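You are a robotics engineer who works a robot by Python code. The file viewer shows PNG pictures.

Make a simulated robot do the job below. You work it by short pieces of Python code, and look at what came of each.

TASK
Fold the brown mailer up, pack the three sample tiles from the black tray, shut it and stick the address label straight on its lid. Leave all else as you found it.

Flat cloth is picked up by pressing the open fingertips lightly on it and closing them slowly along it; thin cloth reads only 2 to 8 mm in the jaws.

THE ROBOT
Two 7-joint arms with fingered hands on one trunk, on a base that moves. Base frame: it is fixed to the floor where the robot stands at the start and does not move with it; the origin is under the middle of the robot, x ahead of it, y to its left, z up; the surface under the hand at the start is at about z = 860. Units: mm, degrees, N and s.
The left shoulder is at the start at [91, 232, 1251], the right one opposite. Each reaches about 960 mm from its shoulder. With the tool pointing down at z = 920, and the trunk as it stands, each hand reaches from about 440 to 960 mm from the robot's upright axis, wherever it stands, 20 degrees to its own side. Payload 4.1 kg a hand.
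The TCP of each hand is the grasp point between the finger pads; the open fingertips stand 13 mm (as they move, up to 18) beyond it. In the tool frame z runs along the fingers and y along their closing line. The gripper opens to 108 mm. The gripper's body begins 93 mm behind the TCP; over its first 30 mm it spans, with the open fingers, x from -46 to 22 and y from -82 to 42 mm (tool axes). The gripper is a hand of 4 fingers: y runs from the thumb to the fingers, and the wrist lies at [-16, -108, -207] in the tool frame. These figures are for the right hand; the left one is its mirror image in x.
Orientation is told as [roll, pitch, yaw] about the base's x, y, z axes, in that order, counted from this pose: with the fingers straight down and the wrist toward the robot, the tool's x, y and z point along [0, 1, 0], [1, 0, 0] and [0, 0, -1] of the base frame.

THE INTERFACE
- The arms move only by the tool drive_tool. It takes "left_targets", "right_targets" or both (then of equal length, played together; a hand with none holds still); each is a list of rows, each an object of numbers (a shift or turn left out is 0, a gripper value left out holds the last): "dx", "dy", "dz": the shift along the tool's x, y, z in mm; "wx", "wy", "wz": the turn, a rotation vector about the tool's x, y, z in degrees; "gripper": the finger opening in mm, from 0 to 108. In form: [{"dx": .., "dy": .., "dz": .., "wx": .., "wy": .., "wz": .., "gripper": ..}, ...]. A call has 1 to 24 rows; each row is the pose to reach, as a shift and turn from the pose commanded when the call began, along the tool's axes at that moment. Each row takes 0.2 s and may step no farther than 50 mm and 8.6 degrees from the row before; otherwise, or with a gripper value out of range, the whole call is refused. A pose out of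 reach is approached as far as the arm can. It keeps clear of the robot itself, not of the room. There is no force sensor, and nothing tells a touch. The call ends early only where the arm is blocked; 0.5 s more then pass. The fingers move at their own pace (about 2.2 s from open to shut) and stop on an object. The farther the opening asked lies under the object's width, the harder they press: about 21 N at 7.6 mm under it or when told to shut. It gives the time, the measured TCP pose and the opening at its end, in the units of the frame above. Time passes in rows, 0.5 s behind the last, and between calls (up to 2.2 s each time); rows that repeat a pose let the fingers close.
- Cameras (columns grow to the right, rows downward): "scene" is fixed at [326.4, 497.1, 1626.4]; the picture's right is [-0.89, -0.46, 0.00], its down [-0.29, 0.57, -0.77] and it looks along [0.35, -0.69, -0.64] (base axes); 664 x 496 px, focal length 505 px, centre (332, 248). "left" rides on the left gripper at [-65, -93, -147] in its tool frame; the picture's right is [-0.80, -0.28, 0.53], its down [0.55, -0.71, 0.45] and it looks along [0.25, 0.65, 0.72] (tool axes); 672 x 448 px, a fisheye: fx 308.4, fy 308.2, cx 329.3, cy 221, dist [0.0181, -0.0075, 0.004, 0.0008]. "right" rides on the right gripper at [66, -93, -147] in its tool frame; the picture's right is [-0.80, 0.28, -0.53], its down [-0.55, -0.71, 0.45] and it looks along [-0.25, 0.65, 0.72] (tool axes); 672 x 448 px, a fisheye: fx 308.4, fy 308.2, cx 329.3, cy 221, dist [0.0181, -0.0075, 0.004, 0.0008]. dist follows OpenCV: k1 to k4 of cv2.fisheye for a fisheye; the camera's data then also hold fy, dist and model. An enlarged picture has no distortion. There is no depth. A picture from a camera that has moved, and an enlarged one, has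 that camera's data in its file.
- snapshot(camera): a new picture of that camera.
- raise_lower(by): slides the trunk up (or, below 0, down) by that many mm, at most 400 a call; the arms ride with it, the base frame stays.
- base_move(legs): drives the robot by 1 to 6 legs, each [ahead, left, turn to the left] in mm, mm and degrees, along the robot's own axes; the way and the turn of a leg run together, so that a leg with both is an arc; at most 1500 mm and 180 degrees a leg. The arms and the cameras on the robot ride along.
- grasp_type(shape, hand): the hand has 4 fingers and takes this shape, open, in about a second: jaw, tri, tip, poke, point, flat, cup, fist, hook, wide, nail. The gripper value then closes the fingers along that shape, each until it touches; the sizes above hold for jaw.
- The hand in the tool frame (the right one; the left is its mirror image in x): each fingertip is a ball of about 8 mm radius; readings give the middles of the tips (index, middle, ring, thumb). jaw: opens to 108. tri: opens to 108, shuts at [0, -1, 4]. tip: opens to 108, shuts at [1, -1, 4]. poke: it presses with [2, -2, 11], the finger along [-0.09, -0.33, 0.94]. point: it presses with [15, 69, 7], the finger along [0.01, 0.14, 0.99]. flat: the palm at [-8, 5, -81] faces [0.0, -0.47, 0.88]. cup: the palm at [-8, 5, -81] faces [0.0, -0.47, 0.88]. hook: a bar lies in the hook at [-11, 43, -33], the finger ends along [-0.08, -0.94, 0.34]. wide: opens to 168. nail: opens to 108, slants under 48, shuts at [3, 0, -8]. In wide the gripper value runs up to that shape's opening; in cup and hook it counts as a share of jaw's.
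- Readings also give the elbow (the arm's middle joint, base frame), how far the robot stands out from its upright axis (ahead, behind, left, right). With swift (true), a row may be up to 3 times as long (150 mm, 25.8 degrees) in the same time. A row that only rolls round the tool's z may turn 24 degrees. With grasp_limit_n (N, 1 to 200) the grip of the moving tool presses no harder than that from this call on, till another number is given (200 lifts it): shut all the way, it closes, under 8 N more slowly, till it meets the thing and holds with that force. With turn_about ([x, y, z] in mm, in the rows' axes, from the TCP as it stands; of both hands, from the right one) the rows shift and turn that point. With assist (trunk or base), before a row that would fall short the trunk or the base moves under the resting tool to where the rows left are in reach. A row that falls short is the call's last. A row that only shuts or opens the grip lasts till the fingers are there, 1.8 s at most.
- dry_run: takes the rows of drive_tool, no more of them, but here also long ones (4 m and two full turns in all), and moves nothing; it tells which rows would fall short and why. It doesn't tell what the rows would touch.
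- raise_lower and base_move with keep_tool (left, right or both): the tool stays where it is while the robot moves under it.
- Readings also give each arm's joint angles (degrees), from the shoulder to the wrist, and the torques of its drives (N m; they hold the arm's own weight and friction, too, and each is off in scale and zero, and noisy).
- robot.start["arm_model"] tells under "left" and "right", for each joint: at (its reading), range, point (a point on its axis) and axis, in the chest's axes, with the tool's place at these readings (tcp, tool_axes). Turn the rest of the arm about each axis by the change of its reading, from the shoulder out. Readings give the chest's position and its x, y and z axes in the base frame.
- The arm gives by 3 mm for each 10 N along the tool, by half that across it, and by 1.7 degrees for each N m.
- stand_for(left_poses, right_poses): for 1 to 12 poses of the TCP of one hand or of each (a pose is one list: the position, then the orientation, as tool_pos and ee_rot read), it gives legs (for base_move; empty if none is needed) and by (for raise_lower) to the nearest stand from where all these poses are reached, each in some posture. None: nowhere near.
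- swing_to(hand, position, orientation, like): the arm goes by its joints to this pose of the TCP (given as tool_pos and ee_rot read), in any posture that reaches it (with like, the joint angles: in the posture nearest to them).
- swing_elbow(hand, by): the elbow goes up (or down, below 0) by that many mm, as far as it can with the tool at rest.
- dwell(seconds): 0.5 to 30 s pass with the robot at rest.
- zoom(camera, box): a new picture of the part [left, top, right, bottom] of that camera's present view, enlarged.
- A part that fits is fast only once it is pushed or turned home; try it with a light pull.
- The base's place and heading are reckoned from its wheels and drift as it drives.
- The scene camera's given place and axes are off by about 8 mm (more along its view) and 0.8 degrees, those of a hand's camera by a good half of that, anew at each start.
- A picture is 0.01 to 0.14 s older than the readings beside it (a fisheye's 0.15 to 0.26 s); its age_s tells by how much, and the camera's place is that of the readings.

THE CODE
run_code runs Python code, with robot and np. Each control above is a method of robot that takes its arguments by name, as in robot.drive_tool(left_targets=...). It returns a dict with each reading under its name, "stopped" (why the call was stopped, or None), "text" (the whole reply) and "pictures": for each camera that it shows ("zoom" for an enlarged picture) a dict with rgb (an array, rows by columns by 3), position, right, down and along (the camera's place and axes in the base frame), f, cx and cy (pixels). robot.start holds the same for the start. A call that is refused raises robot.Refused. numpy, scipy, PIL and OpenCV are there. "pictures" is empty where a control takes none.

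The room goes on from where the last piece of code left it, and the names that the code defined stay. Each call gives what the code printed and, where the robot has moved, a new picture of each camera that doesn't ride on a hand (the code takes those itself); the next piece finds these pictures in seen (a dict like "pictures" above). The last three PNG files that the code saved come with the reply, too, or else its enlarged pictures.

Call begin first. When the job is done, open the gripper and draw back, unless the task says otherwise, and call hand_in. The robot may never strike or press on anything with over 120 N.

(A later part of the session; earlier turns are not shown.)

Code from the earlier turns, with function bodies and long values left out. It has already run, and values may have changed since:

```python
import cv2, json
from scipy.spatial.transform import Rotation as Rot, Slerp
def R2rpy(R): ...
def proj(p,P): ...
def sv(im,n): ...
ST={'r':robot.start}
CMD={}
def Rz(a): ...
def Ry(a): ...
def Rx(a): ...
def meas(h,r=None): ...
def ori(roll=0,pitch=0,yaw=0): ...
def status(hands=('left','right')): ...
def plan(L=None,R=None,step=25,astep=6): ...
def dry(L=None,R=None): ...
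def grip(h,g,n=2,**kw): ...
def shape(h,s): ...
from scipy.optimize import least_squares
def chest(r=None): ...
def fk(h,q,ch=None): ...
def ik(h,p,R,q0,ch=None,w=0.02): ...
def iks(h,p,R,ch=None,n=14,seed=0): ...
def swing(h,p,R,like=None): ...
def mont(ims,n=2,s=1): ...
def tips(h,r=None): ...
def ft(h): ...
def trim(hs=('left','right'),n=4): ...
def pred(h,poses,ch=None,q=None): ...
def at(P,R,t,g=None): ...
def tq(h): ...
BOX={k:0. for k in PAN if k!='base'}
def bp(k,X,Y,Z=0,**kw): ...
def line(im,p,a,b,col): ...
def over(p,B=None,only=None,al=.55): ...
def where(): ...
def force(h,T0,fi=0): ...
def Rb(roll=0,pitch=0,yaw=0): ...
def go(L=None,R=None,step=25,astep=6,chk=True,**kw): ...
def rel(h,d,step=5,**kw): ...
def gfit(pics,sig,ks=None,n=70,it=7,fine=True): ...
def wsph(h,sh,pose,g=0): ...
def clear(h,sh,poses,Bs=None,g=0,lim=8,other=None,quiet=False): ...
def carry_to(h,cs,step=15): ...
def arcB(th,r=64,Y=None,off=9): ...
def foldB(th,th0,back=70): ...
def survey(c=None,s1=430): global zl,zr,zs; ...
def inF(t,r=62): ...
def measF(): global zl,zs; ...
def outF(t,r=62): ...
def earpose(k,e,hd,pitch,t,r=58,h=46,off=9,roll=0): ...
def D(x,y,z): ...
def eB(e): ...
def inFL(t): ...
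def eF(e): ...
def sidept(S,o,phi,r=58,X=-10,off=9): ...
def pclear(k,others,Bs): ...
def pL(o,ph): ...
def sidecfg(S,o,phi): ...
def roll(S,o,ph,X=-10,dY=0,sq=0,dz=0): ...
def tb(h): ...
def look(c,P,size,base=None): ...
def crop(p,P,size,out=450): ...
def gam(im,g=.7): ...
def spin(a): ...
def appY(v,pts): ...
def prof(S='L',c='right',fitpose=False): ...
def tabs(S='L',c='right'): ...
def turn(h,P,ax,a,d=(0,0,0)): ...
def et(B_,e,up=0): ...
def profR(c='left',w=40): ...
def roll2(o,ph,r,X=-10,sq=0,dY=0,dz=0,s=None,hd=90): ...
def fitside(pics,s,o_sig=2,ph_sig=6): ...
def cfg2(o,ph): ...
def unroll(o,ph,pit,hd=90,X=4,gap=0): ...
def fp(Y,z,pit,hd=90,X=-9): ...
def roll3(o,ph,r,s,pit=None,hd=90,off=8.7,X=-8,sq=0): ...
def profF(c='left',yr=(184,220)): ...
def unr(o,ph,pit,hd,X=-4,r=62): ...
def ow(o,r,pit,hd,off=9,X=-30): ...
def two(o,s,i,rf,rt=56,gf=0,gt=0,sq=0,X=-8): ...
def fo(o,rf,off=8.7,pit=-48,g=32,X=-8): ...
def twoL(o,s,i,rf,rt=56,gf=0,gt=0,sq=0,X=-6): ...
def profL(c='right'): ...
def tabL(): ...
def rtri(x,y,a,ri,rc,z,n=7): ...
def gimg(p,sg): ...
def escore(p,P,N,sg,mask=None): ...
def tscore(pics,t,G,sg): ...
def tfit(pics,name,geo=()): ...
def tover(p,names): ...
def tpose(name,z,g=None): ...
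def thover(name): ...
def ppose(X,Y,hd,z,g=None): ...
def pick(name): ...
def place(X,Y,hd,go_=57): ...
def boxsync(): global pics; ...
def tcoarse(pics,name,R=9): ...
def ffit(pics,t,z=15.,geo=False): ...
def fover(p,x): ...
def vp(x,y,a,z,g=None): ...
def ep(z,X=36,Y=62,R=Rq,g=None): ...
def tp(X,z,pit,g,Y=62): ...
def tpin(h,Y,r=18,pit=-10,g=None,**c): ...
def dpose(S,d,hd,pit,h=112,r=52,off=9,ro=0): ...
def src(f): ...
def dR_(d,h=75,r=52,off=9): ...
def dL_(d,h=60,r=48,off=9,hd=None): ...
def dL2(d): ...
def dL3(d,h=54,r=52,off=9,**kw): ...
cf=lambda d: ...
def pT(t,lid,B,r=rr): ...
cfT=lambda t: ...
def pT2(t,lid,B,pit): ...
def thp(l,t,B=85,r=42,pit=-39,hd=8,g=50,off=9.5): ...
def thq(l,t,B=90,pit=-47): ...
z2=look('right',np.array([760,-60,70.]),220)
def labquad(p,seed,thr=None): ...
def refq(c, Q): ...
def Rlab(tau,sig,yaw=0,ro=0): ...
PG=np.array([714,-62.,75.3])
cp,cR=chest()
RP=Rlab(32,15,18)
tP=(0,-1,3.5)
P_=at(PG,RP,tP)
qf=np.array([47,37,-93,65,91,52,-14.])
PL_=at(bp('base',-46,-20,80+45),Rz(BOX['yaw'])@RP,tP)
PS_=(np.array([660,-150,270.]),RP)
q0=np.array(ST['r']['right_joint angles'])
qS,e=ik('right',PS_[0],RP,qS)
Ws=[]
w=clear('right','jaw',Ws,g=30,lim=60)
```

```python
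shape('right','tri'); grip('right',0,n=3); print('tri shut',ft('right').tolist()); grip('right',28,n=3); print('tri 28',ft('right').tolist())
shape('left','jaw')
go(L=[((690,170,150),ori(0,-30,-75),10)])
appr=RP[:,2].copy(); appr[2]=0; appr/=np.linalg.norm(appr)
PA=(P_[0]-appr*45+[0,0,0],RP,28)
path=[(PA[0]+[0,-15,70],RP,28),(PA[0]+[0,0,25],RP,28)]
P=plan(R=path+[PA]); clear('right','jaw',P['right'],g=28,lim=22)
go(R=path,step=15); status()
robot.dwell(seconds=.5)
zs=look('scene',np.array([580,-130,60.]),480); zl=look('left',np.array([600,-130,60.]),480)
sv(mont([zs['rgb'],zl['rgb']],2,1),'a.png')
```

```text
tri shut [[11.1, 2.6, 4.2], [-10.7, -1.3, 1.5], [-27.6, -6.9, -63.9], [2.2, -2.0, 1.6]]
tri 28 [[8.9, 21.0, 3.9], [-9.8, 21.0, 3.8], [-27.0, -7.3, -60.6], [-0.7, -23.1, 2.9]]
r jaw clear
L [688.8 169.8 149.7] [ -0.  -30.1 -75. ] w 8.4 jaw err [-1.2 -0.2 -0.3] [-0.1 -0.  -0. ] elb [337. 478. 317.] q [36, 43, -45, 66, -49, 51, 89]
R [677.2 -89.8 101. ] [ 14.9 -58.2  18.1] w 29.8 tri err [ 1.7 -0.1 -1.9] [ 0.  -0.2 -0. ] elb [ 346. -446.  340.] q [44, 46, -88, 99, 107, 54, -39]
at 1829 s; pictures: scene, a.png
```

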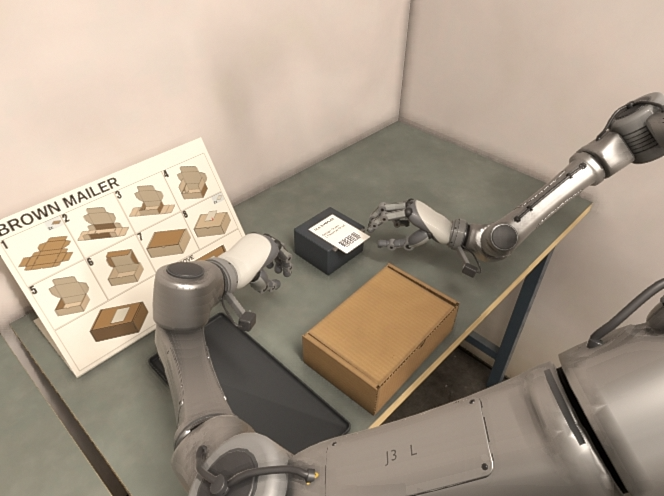

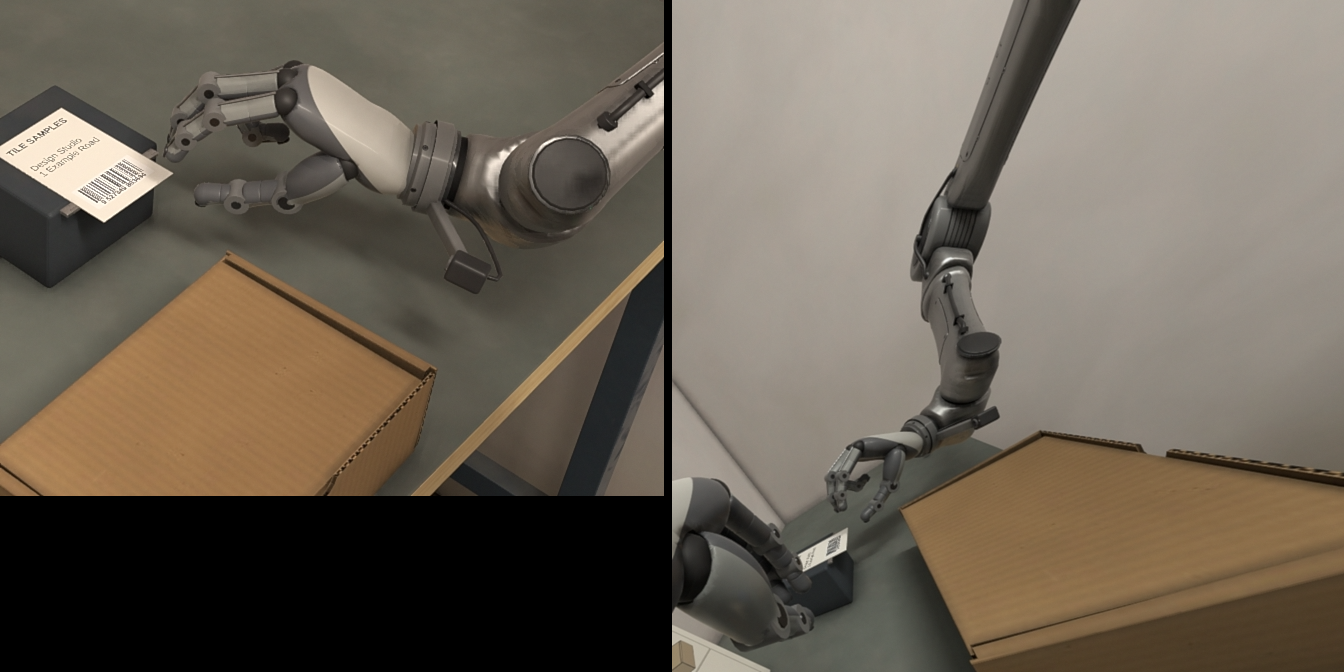

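```python
pl=((745,120,125),ori(0,-30,-60),10); clear('left','jaw',[pl],g=10,lim=30); pred('left',[pl])
go(L=[pl])
T0R=tq('right')
go(R=[PA],step=6); print(force('right',T0R).round(1)); trim('right'); status()
robot.dwell(seconds=.5)
zs=look('scene',np.array([720,-70,70.]),220); zl=look('left',np.array([720,-70,70.]),220); zr=look('right',np.array([730,-62,70.]),200)
def dots(p,Ps,r=8):
    im=p['rgb'].copy()
    for P in Ps:
        uv=proj(p,P)[0]; rr_=p['f']*r/np.linalg.norm(P-p['position']); cv2.circle(im,tuple(int(round(v)) for v in uv),int(rr_),(0,255,255),1)
    return im
T_=tips('right')[[0,1,3]]; print(T_.round(1))
LC=np.array([[703.3,-24.2,75],[704.2,-100.4,75],[818.8,-99.7,74.6],[818,-23.4,74.6]])
sv(mont([dots(dict(p,rgb=dots(p,LC,1.5)),T_) for p in (zs,zl,zr)],3,.8),'a.png')
```

```text
l jaw clear
l [745 120 125] [  0. -30. -60.] e 0.0 q [52, 46, -83, 75, 11, 16, 55] m 64 elb [398. 469. 381.] wr [660. 299. 250.]
[-0.1 -0.4  1.1]
trim right [-0.2 -0.7  0.3] [-0.05 -0.07 -0.1 ]
L [747.1 117.5 123.6] [ -0.  -29.9 -60. ] w 8.4 jaw err [ 2.1 -2.5 -1.4] [ 0.1  0.  -0. ] elb [358. 435. 299.] q [38, 36, -48, 62, -53, 33, 96]
R [674.9 -91.6  78.3] [ 14.8 -58.2  18. ] w 29.8 tri err [-0.4 -1.2  0. ] [ 0.  -0.2 -0.1] elb [ 342. -434.  326.] q [42, 44, -88, 95, 104, 54, -36]
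[[683.7 -78.7  95.4]
 [693.  -94.7  92.9]
 [665.7 -94.5  57.1]]
at 1836 s; pictures: scene, a.png
```

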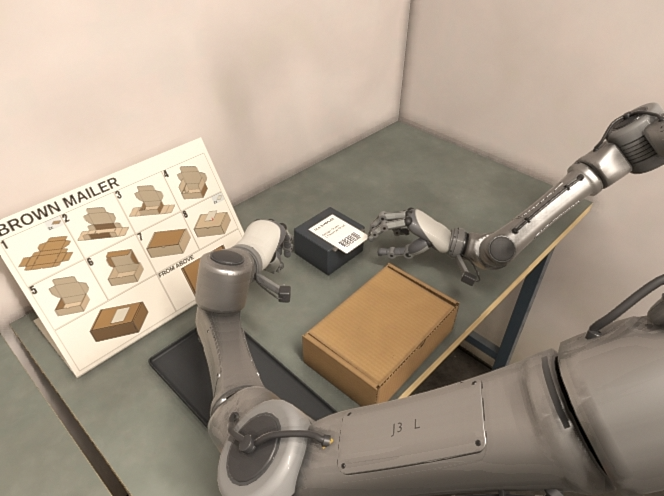

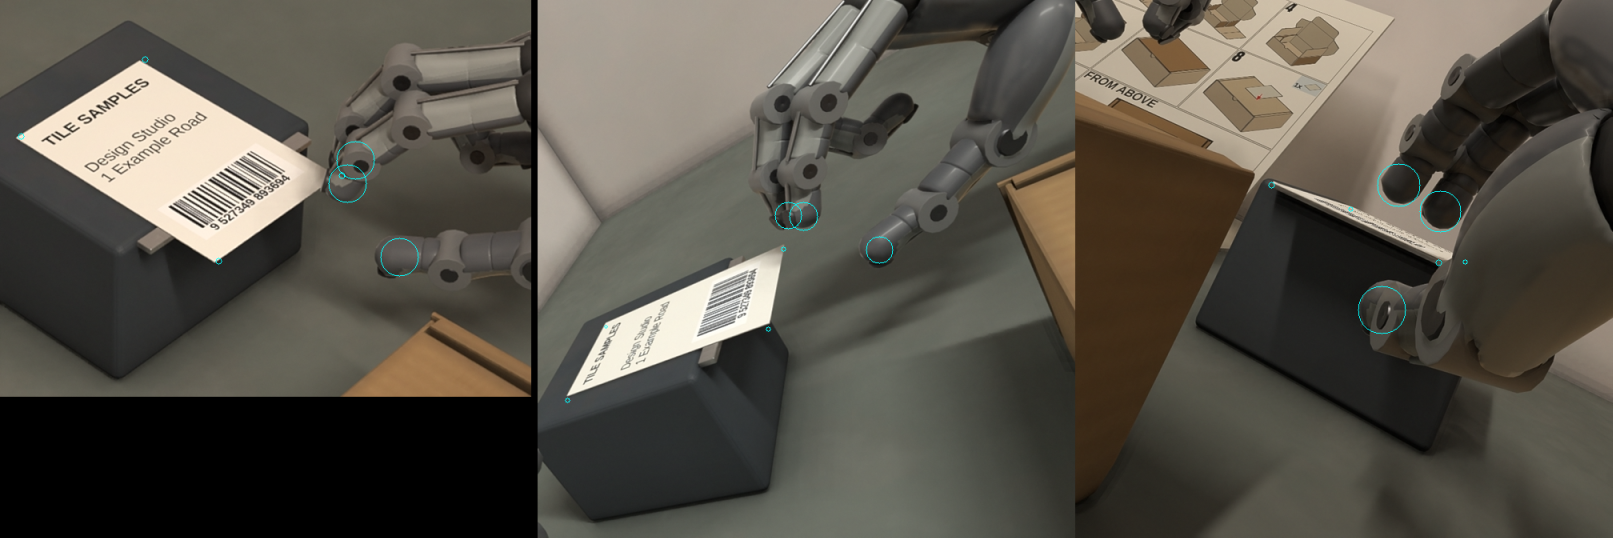

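```python
PG=np.array([717.5,-62,76.]); P_=at(PG,RP,tP,28)
go(R=[(P_[0]-appr*12,RP,28),(P_[0],RP,22)],step=6); trim('right'); grip('right',10,n=2,grasp_limit_n=10)
robot.dwell(seconds=.5)
def lview(c,size=160,name='a.png',s=.8,extra=None):
    global zs,zl,zr
    zs=look('scene',c,size*1.2); zl=look('left',c,size); zr=look('right',c,size); T_=tips('right')[[0,1,3]]; print(T_.round(1).tolist())
    sv(mont([dots(dict(p,rgb=dots(p,extra,1.2) if extra is not None else p['rgb']),T_) for p in (zs,zl,zr) if p is not None],3,s),name)
lview(np.array([730,-62,72.]),150,extra=LC)
```

```text
trim right [ 0.3  0.1 -0.5] [-0.04 -0.22 -0.19]
[[719.7, -51.8, 87.9], [729.0, -67.0, 85.9], [712.4, -63.4, 65.4]]
at 1842 s; pictures: scene, a.png
```

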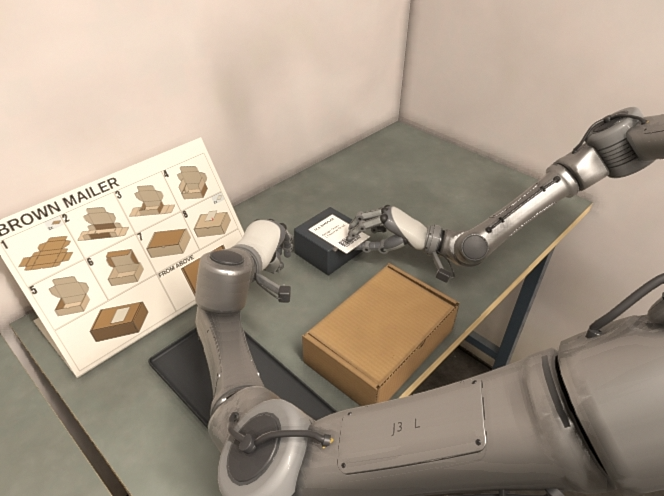

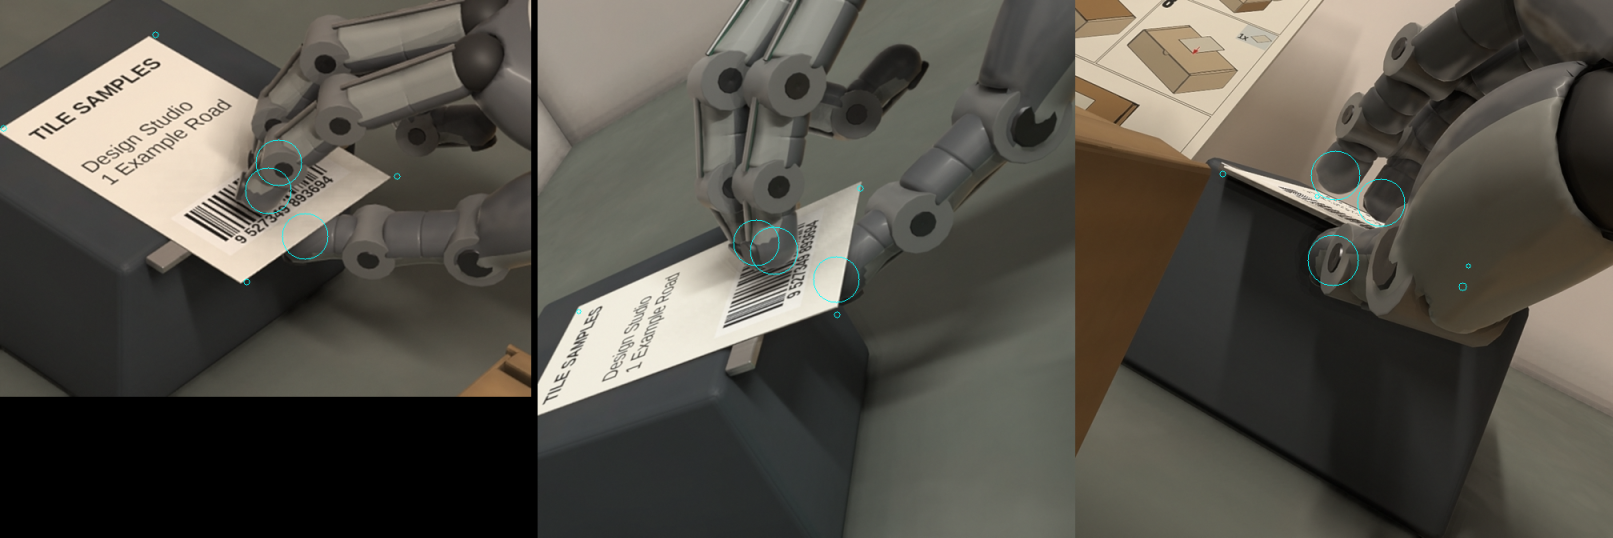

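```python
rel('right',[1,0,1.5]); T0R=tq('right')
grip('right',0,n=4,grasp_limit_n=10); print(ft('right').tolist(),force('right',T0R).round(1))
lview(np.array([745,-62,72.]),190,extra=LC)
```

```text
[[9.1, 5.9, 4.1], [-8.8, 10.4, 4.6], [-26.8, -6.9, -66.6], [1.0, -7.4, 2.8]] [1.7 0.1 2.8]
[[718.7, -51.8, 85.0], [730.3, -66.0, 86.2], [715.3, -61.4, 73.2]]
at 1844 s; pictures: scene, a.png
```

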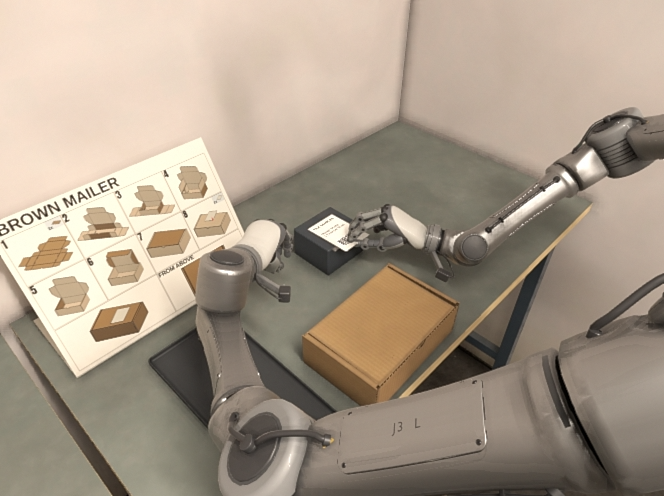

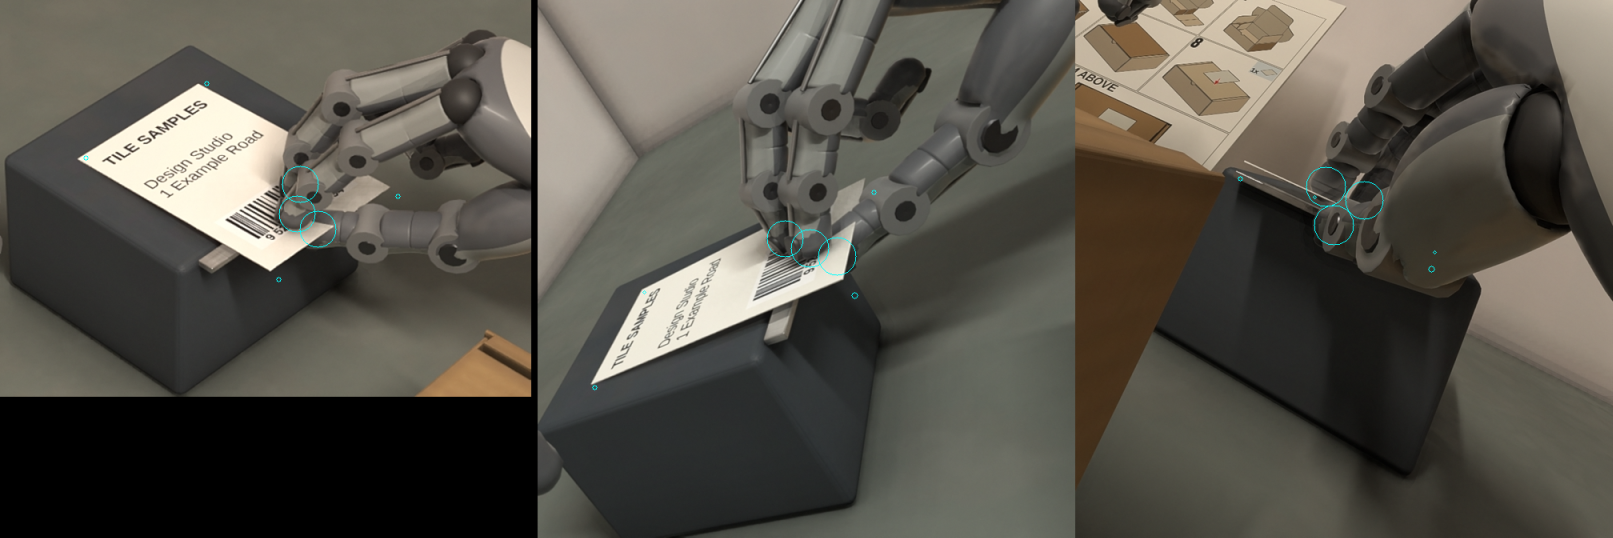

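```python
for k in range(4):
    rel('right',[0,0,5],step=2.5); print(ft('right')[[0,1,3]].tolist(),force('right',T0R).round(1))
robot.dwell(seconds=.5)
lview(np.array([755,-62,80.]),200,extra=LC)
```

```text
[[9.5, 7.2, 4.2], [-8.6, 9.3, 3.5], [1.4, -6.7, 3.4]] [1.1 1.1 1.8]
[[9.5, 7.2, 4.2], [-8.8, 8.2, 3.4], [0.2, -5.3, 3.0]] [1.1 0.8 0.8]
[[8.9, 6.1, 4.0], [-9.0, 7.1, 4.2], [0.9, -7.0, 2.6]] [ 1.8  1.8 -1.1]
[[8.9, 6.1, 4.0], [-10.2, 6.3, 2.7], [1.5, -6.0, 2.8]] [ 1.   1.2 -1. ]
[[717.4, -52.5, 103.0], [726.3, -69.4, 101.3], [714.3, -61.4, 92.4]]
at 1848 s; pictures: scene, a.png
```

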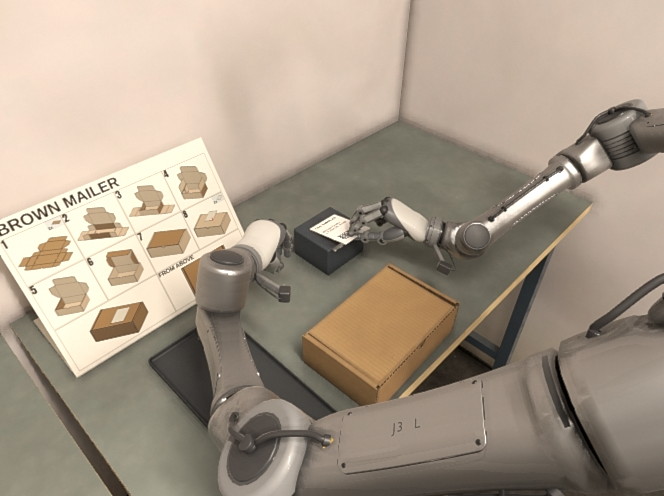

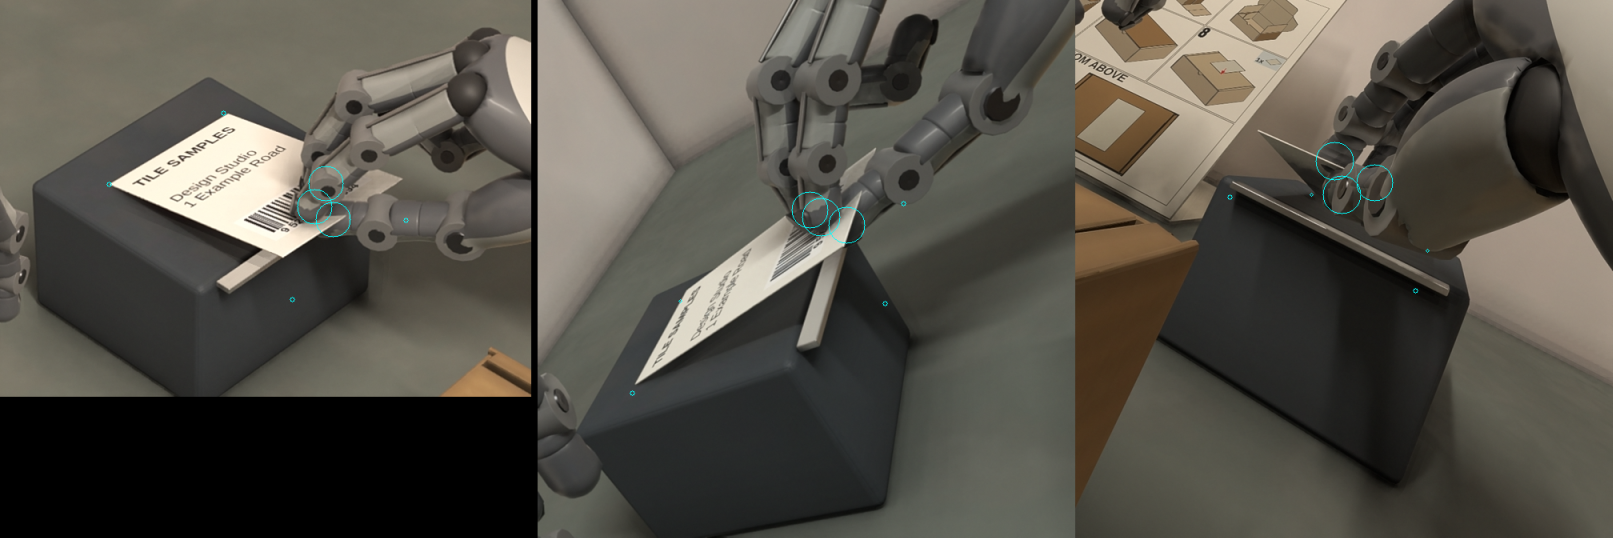

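```python
for k in range(5):
    rel('right',[0.8,0,9],step=3); print(ft('right')[[0,1,3]].tolist())
robot.dwell(seconds=.5)
lview(np.array([755,-62,110.]),220,extra=LC)
```

```text
[[8.9, 6.1, 4.0], [-10.2, 6.3, 2.7], [1.8, -6.3, 2.3]]
[[8.9, 6.1, 4.0], [-9.1, 6.8, 3.1], [2.2, -6.1, 2.3]]
[[8.9, 6.1, 4.0], [-9.0, 5.2, 3.6], [2.2, -6.1, 2.3]]
[[8.9, 6.1, 4.0], [-9.0, 5.2, 3.6], [1.7, -4.6, 1.6]]
[[9.7, 6.4, 4.3], [-9.0, 5.2, 3.6], [2.1, -6.4, 2.4]]
[[722.1, -52.4, 149.6], [730.5, -68.9, 146.4], [718.2, -61.9, 138.6]]
at 1855 s; pictures: scene, a.png
```

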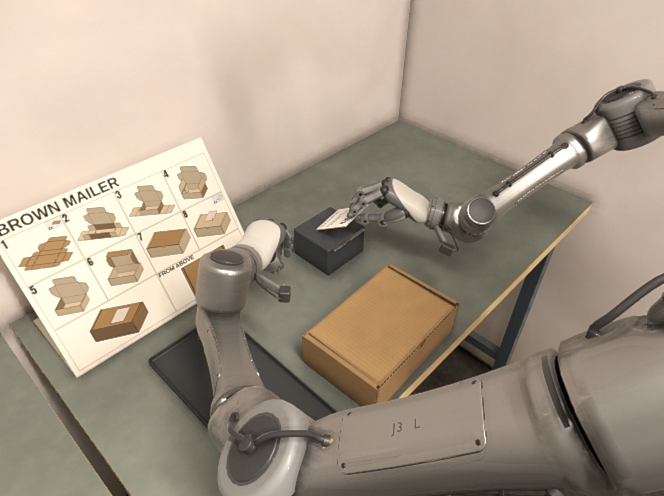

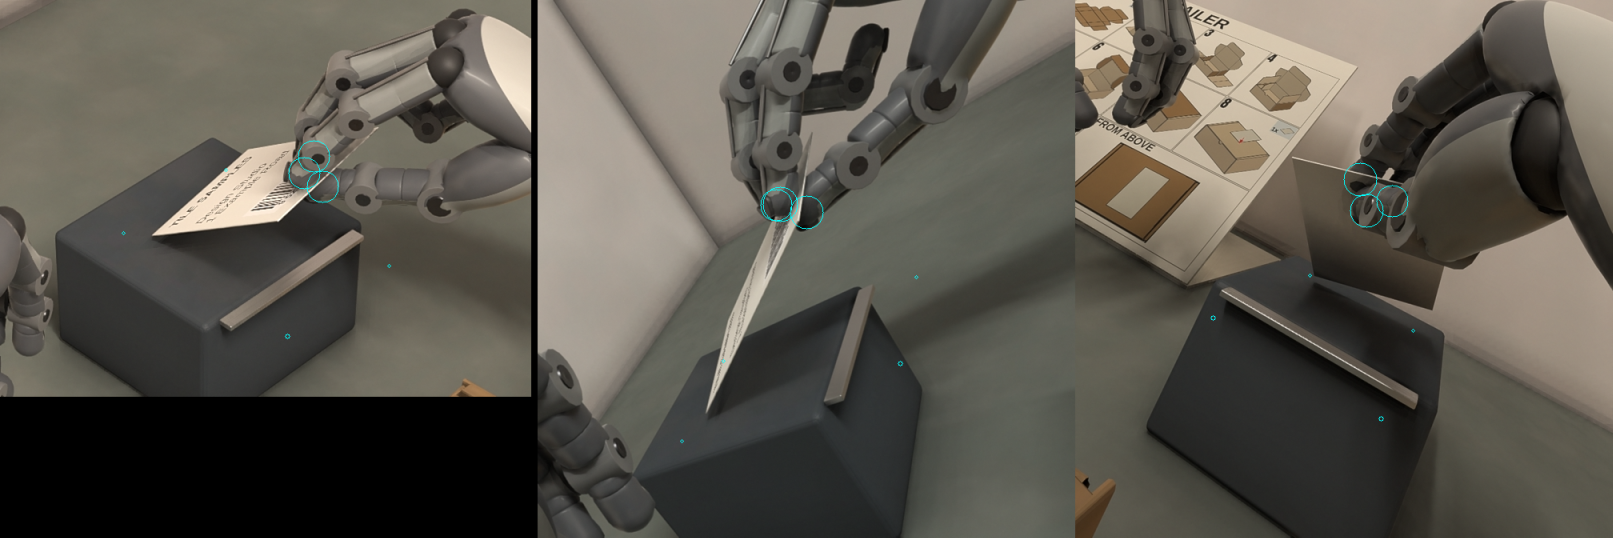

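```python
for k in range(2):
    rel('right',[0,0,10],step=3); print(ft('right')[[0,1,3]].tolist())
robot.dwell(seconds=1)
zs=look('scene',np.array([755,-62,130.]),200); zl=look('left',np.array([755,-62,130.]),180); zr=look('right',np.array([755,-62,130.]),190)
sv(zs['rgb'],'a.png'); sv(zl['rgb'],'b.png'); sv(gam(zr['rgb']),'c.png')
```

```text
[[9.7, 6.4, 4.3], [-9.0, 5.2, 3.6], [1.2, -5.9, 1.8]]
[[9.7, 6.4, 4.3], [-9.0, 5.2, 3.6], [1.2, -5.9, 1.8]]
at 1859 s; pictures: scene, a.png, b.png, c.png
```

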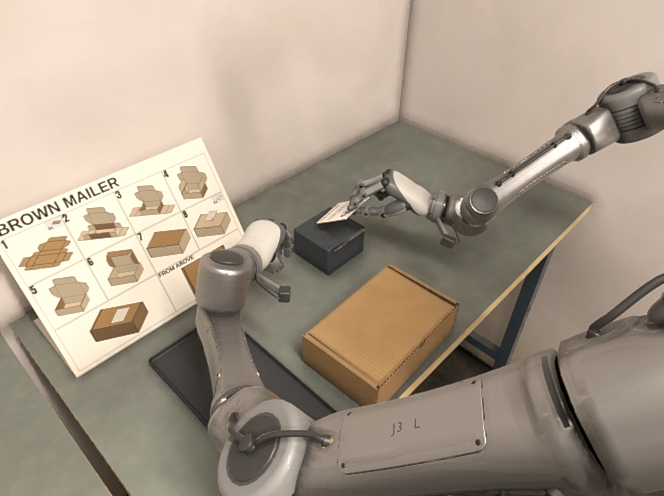

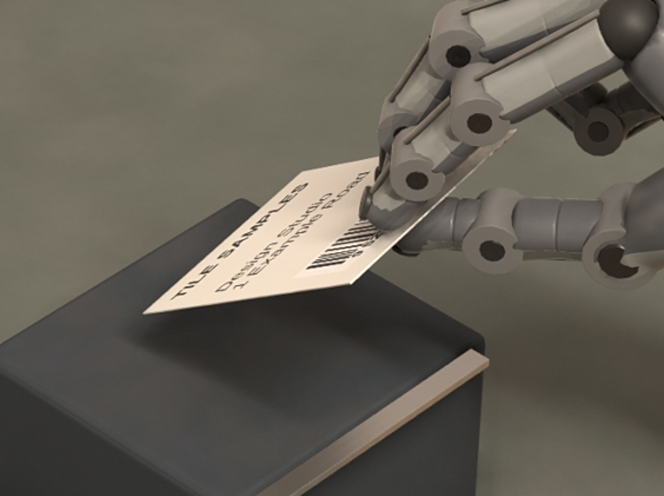

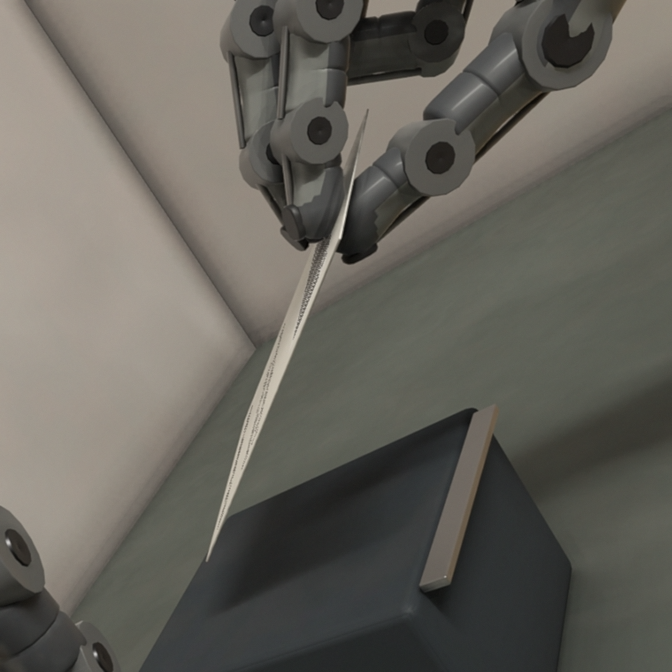

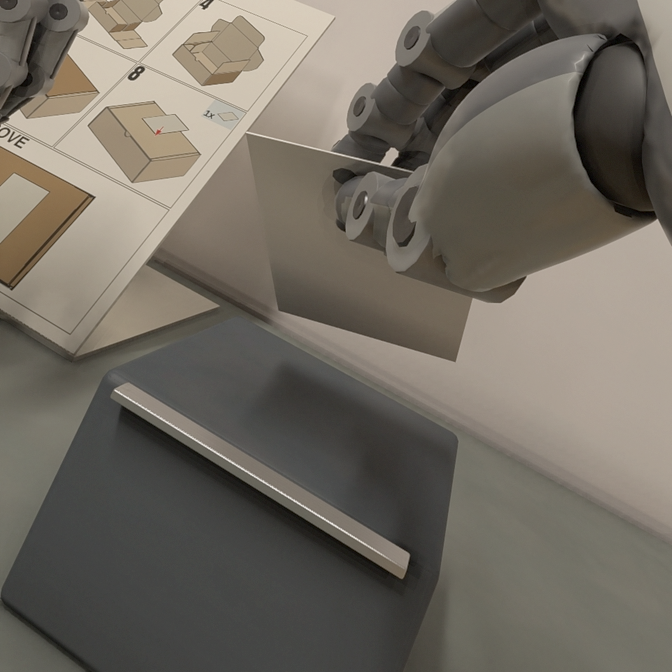

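```python
LM={'FL':(-57.15,38.1,0),'FR':(-57.15,-38.1,0),'BR':(57.15,-38.1,0),'BL':(57.15,38.1,0)}
def lfit(obs,x0):
    def f(x):
        R=Rot.from_rotvec(x[3:]).as_matrix(); r=[]
        for p,k,uv in obs:
            P=x[:3]+R@np.array(LM[k]); r+=list((proj(p,P)[0]-uv)*np.linalg.norm(P-p['position'])/p['f'])
        return np.array(r)
    s=least_squares(f,x0); print('res',s.fun.round(1).reshape(-1,2).tolist()); return s.x[:3],Rot.from_rotvec(s.x[3:]).as_matrix()
obs=[(zs,'FL',(350,284)),(zs,'FR',(517,130)),(zs,'BR',(302,171)),(zs,'BL',(143,314)),(zl,'FL',(340,238)),(zl,'FR',(367,109)),(zl,'BL',(208,561)),(zr,'FL',(247,134)),(zr,'BL',(279,312)),(zr,'BR',(457,361))]
Lp,LR=lfit(obs,np.r_[760,-62,135,0,.6,0])
print(Lp.round(1),R2rpy(LR@np.eye(3)) if False else Rot.from_matrix(LR).as_euler('xyz',degrees=True).round(1))
hp,hR=meas('right'); LH=(hR.T@(Lp-hp),hR.T@LR); print('in hand',LH[0].round(1),LH[1].round(2))
print('tips in label',((tips('right')[[0,1,3]]-Lp)@LR).round(1))
def lover(p,Lp,LR,col=(255,0,255)):
    im=p['rgb'].copy(); C=[Lp+LR@np.array(v) for v in LM.values()]
    for i in range(4): line(im,p,C[i-1],C[i],col)
    return im
sv(mont([lover(p,Lp,LR) for p in (zs,zl,zr)],3,.66),'a.png')
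```

```text
res [[1.5, -0.9], [1.9, -1.1], [2.3, -0.4], [2.0, -0.6], [-0.3, 2.5], [-0.7, 1.6], [-0.3, 2.1], [-0.5, -0.8], [-0.4, -1.3], [-1.3, -1.0]]
[756.5 -63.8 137.7] [-13.4  35.9  -5.1]
in hand [-22.   -5.1  38.3] [[-0.55  0.83 -0.04]
 [-0.1  -0.02  0.99]
 [ 0.83  0.55  0.1 ]]
tips in label [[-46.8   7.5   6.8]
 [-37.   -8.4   6.2]
 [-42.9  -0.6  -5.4]]
at 1859 s; pictures: a.png
```

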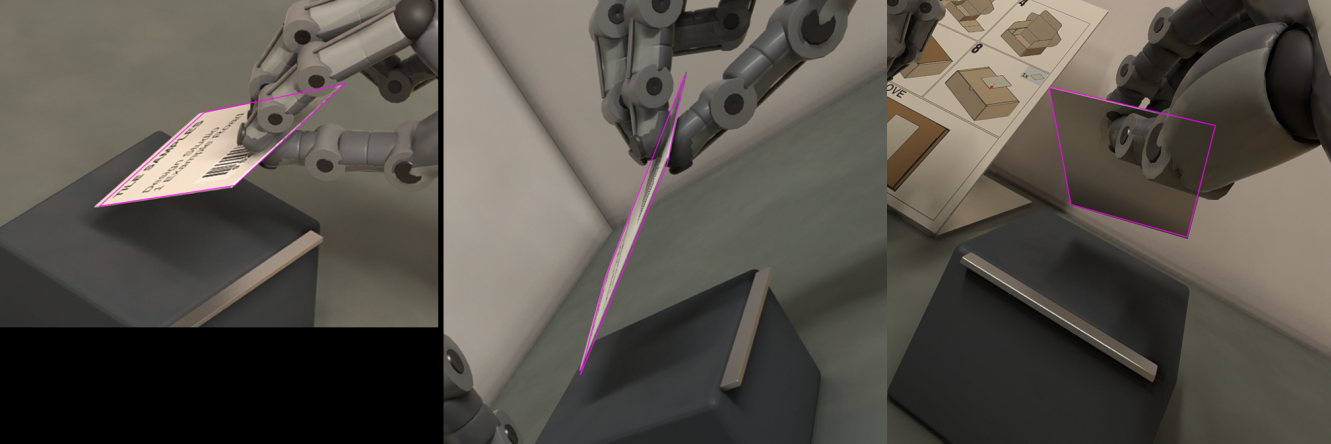

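```python
ZL=80.6; YL=-20.
def labtarget(beta,h=0,dX=0,dY=0,dyaw=0):
    Rl_=Rz(BOX['yaw']+dyaw)@Ry(beta); E=bp('base',57.15+dX,YL+dY,0); E[2]=ZL+h
    return E-Rl_@np.array([57.15,0,0]),Rl_
def handfor(Lp,LR): R=LR@LH[1].T; return (Lp-R@LH[0],R,0)
for b_ in (35,25,20,16):
    H_=handfor(*labtarget(b_)); print(b_,H_[0].round(),R2rpy(H_[1]).round(),'wrist',(H_[0]+H_[1]@[-16,-108,-207]).round()); clear('right','jaw',[H_],g=0,lim=16)
H1=handfor(*labtarget(28,h=45))
pathR=[(CMD['right'][0]+[-40,0,25],CMD['right'][1],0),H1]
P=plan(R=pathR); clear('right','jaw',P['right'],g=0,lim=25)
print(dry(R=pathR+[handfor(*labtarget(b_)) for b_ in (28,20,16)])['text'][:600])
sv(lover(zs,Lp,LR),'a.png')
```

```text
35 [504.  41. 139.] [ 36. -61.  -0.] wrist [313. -93. 122.]
r jaw clear
25 [495.  40. 124.] [ 37. -71.  -2.] wrist [310. -93.  72.]
r jaw clear
20 [492.  40. 116.] [ 39. -76.  -3.] wrist [312. -93.  48.]
r jaw F/t1 7@0; F/t2 9@0; lid/t1 9@0; tuck/t1 9@0; lid/t2 11@0; tuck/t2 11@0; lid/t3 16@0
16 [490.  40. 109.] [ 41. -80.  -5.] wrist [315. -93.  28.]
r jaw F/t1 -1@0; F/t2 -0@0; lid/t1 1@0; tuck/t1 1@0; lid/t2 2@0; tuck/t2 2@0; lid/t3 8@0
r jaw clear
every row is in reach
right fingertips at the last pose, as now bent (base frame): [[481.0, -90.0, 977.0], [486.0, -108.0, 974.0], [422.0, -150.0, 972.0], [480.0, -98.0, 964.0]]
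at 1859 s; pictures: scene, a.png
```

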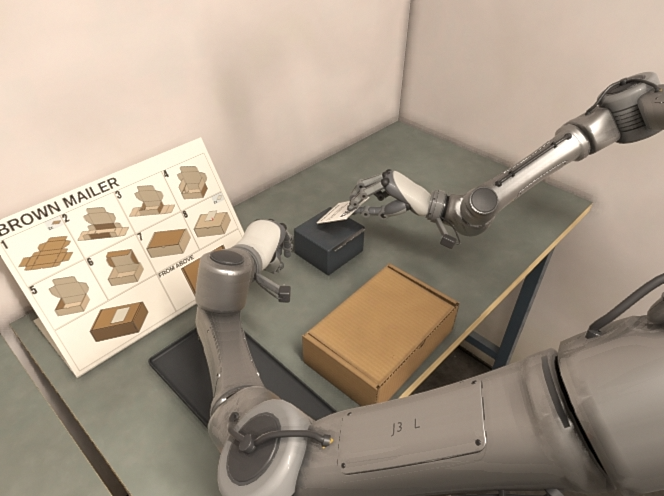

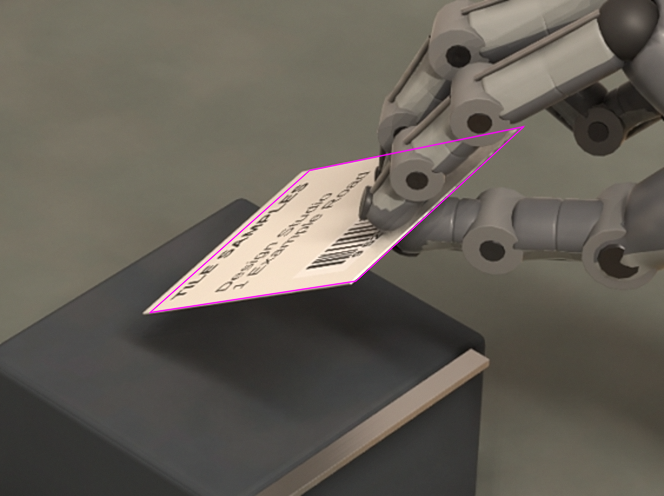

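```python
go(R=pathR,step=8,astep=2); print(ft('right')[[0,1,3]].tolist())
shape('left','tip'); grip('left',30,n=3); print(ft('left').tolist())
PLp=at(bp('base',57-13,YL,0)*[1,1,0]+[0,0,ZL+4.5+8],Rb(0,0,-90),(0,-1,4),30)
pl=[(PLp[0]+[90,110,90],Rb(0,-15,-75),30),(PLp[0]+[60,90,75],Rb(0,-12,-75),30)]
pred('left',pl+[PLp]); P=plan(L=pl); clear('left','tip',P['left'],g=30,lim=25,other=wsph('right','jaw',meas('right'),0))
go(L=pl); trim('right'); status()
robot.dwell(seconds=1)
def lpics(h=30):
    global zs,zl,zr
    c=bp('base',0,-5,80+h/2); zs=look('scene',c,330); zl=look('left',c,290); zr=look('right',bp('base',20,-20,80+h),200)
def lpred(): hp,hR=meas('right'); return hp+hR@LH[0],hR@LH[1]
lpics(45); Lp,LR=lpred()
sv(over(dict(zs,rgb=lover(zs,Lp,LR)),only=['lid']),'a.png'); sv(over(dict(zl,rgb=lover(zl,Lp,LR)),only=['lid']),'b.png'); sv(lover(dict(zr,rgb=gam(zr['rgb'])),Lp,LR),'c.png')
```

```text
[[8.5, 4.4, 3.0], [-9.0, 5.2, 3.6], [1.2, -5.9, 1.8]]
[[-0.1, 22.1, 4.6], [9.2, -4.0, -50.9], [26.1, -7.8, -59.5], [0.5, -22.6, 3.6]]
l [664. 156. 187.] [  0. -15. -72.] e 0.0 q [65, 59, -93, 86, -26, 25, 94] m 54 elb [398. 515. 486.] wr [631. 311. 359.]
l [634. 136. 172.] [  0. -12. -72.] e 0.0 q [73, 59, -106, 94, -15, 15, 88] m 41 elb [412. 504. 517.] wr [604. 283. 352.]
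l [574.  46.  97.] [  0.   0. -87.] e 0.0 q [86, 39, -127, 95, 5, 7, 71] m 20 elb [483. 377. 538.] wr [585. 155. 304.]
l tip clear
trim right [ 0.7 -0.7  1.4] [-0.07  0.28  0.  ]
L [635.4 132.8 171.4] [  0.  -12.3 -72.3] w 26.8 tip err [ 1.6 -2.9 -0.7] [-0.3 -0.1  0.1] elb [371. 513. 402.] q [49, 54, -63, 86, -70, 38, 125]
R [498.2  39.2 175.5] [ 36.6 -67.7  -0.9] w 0.3 tri err [-0.  -0.4  0.6] [-0. -0. -0.] elb [ 301. -410.  270.] q [33, 38, -92, 122, 98, 72, -60]
at 1876 s; pictures: scene, a.png, b.png, c.png
```

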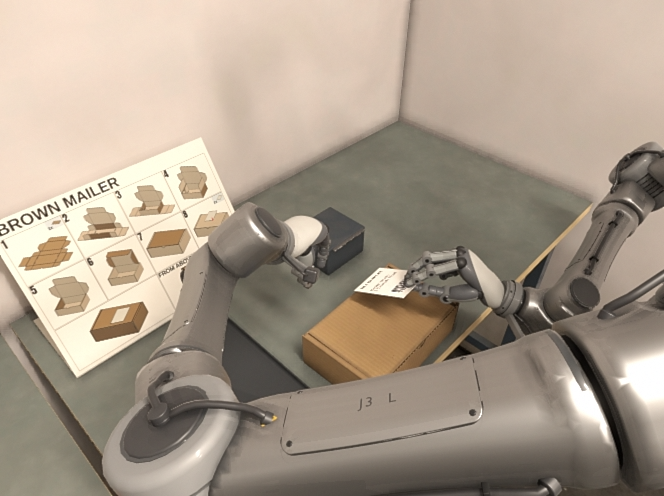

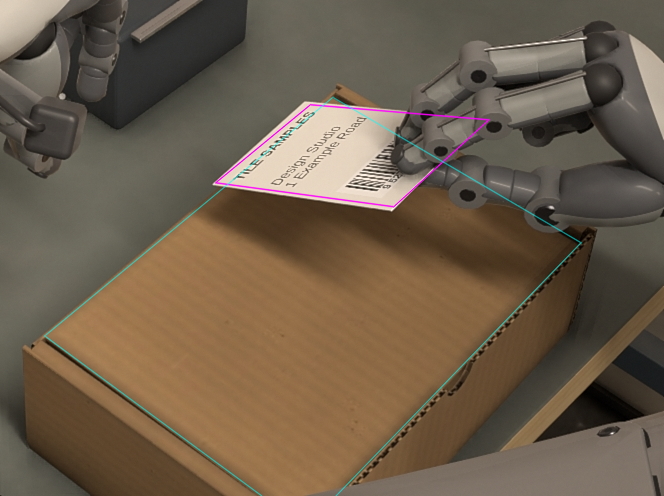

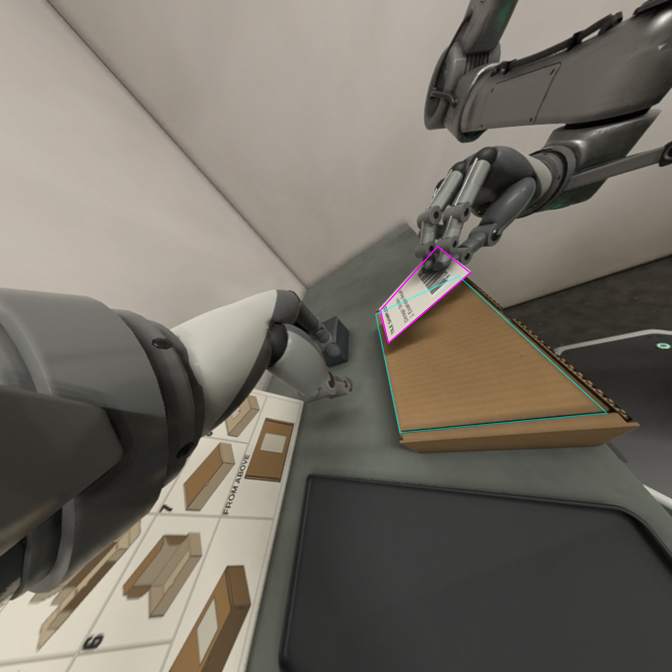

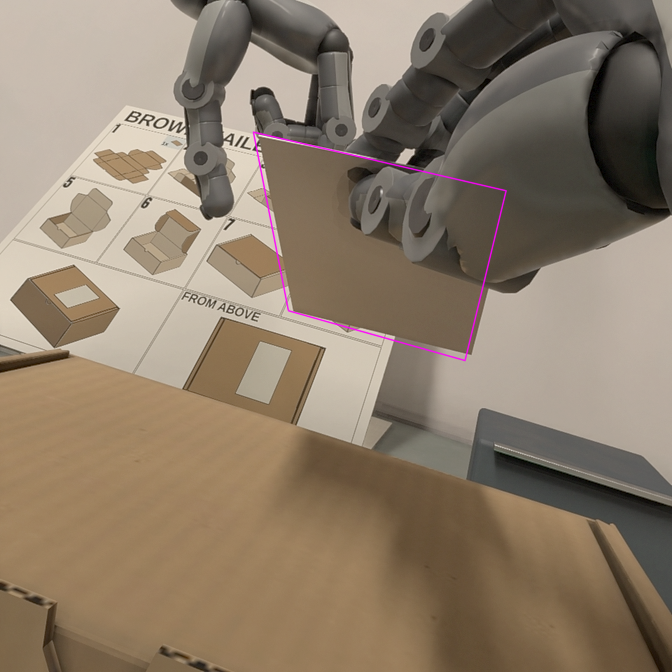

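```python
go(R=[handfor(*labtarget(25,h=10))],step=5,astep=1.5); trim('right')
robot.dwell(seconds=1)
def lpics(h=10):
    global zs,zl,zr,zs2,zl2
    c=bp('base',0,0,80); zs=look('scene',c,370); zl=look('left',c,300); zr=look('right',bp('base',20,-20,80+h),200)
    c=bp('base',8,-20,100); zs2=look('scene',c,170); zl2=look('left',c,150)
lpics()
B0_=dict(BOX); BC={}
for k,p in (('s',zs),('l',zl)):
    BOX.update(B0_); gfit([p],dict(x=2,y=2,yaw=1)); BC[k]=dict(BOX)
BOX.update(B0_); Lp,LR=lpred()
sv(mont([over(zs,BC['s']),over(zl,BC['l'])],2,1),'a.png')
sv(mont([lover(zs2,Lp,LR),lover(zl2,Lp,LR)],2,1),'b.png'); sv(lover(dict(zr,rgb=gam(zr['rgb'])),Lp,LR),'c.png')
```

```text
trim right [-0.9  1.8  0.6] [0.11 0.06 0.16]
fit {'x': 529.3, 'y': 65.6, 'yaw': 3.0} 320
fit {'x': 528.5, 'y': 61.6, 'yaw': 2.9} 414
at 1882 s; pictures: scene, a.png, b.png, c.png
```

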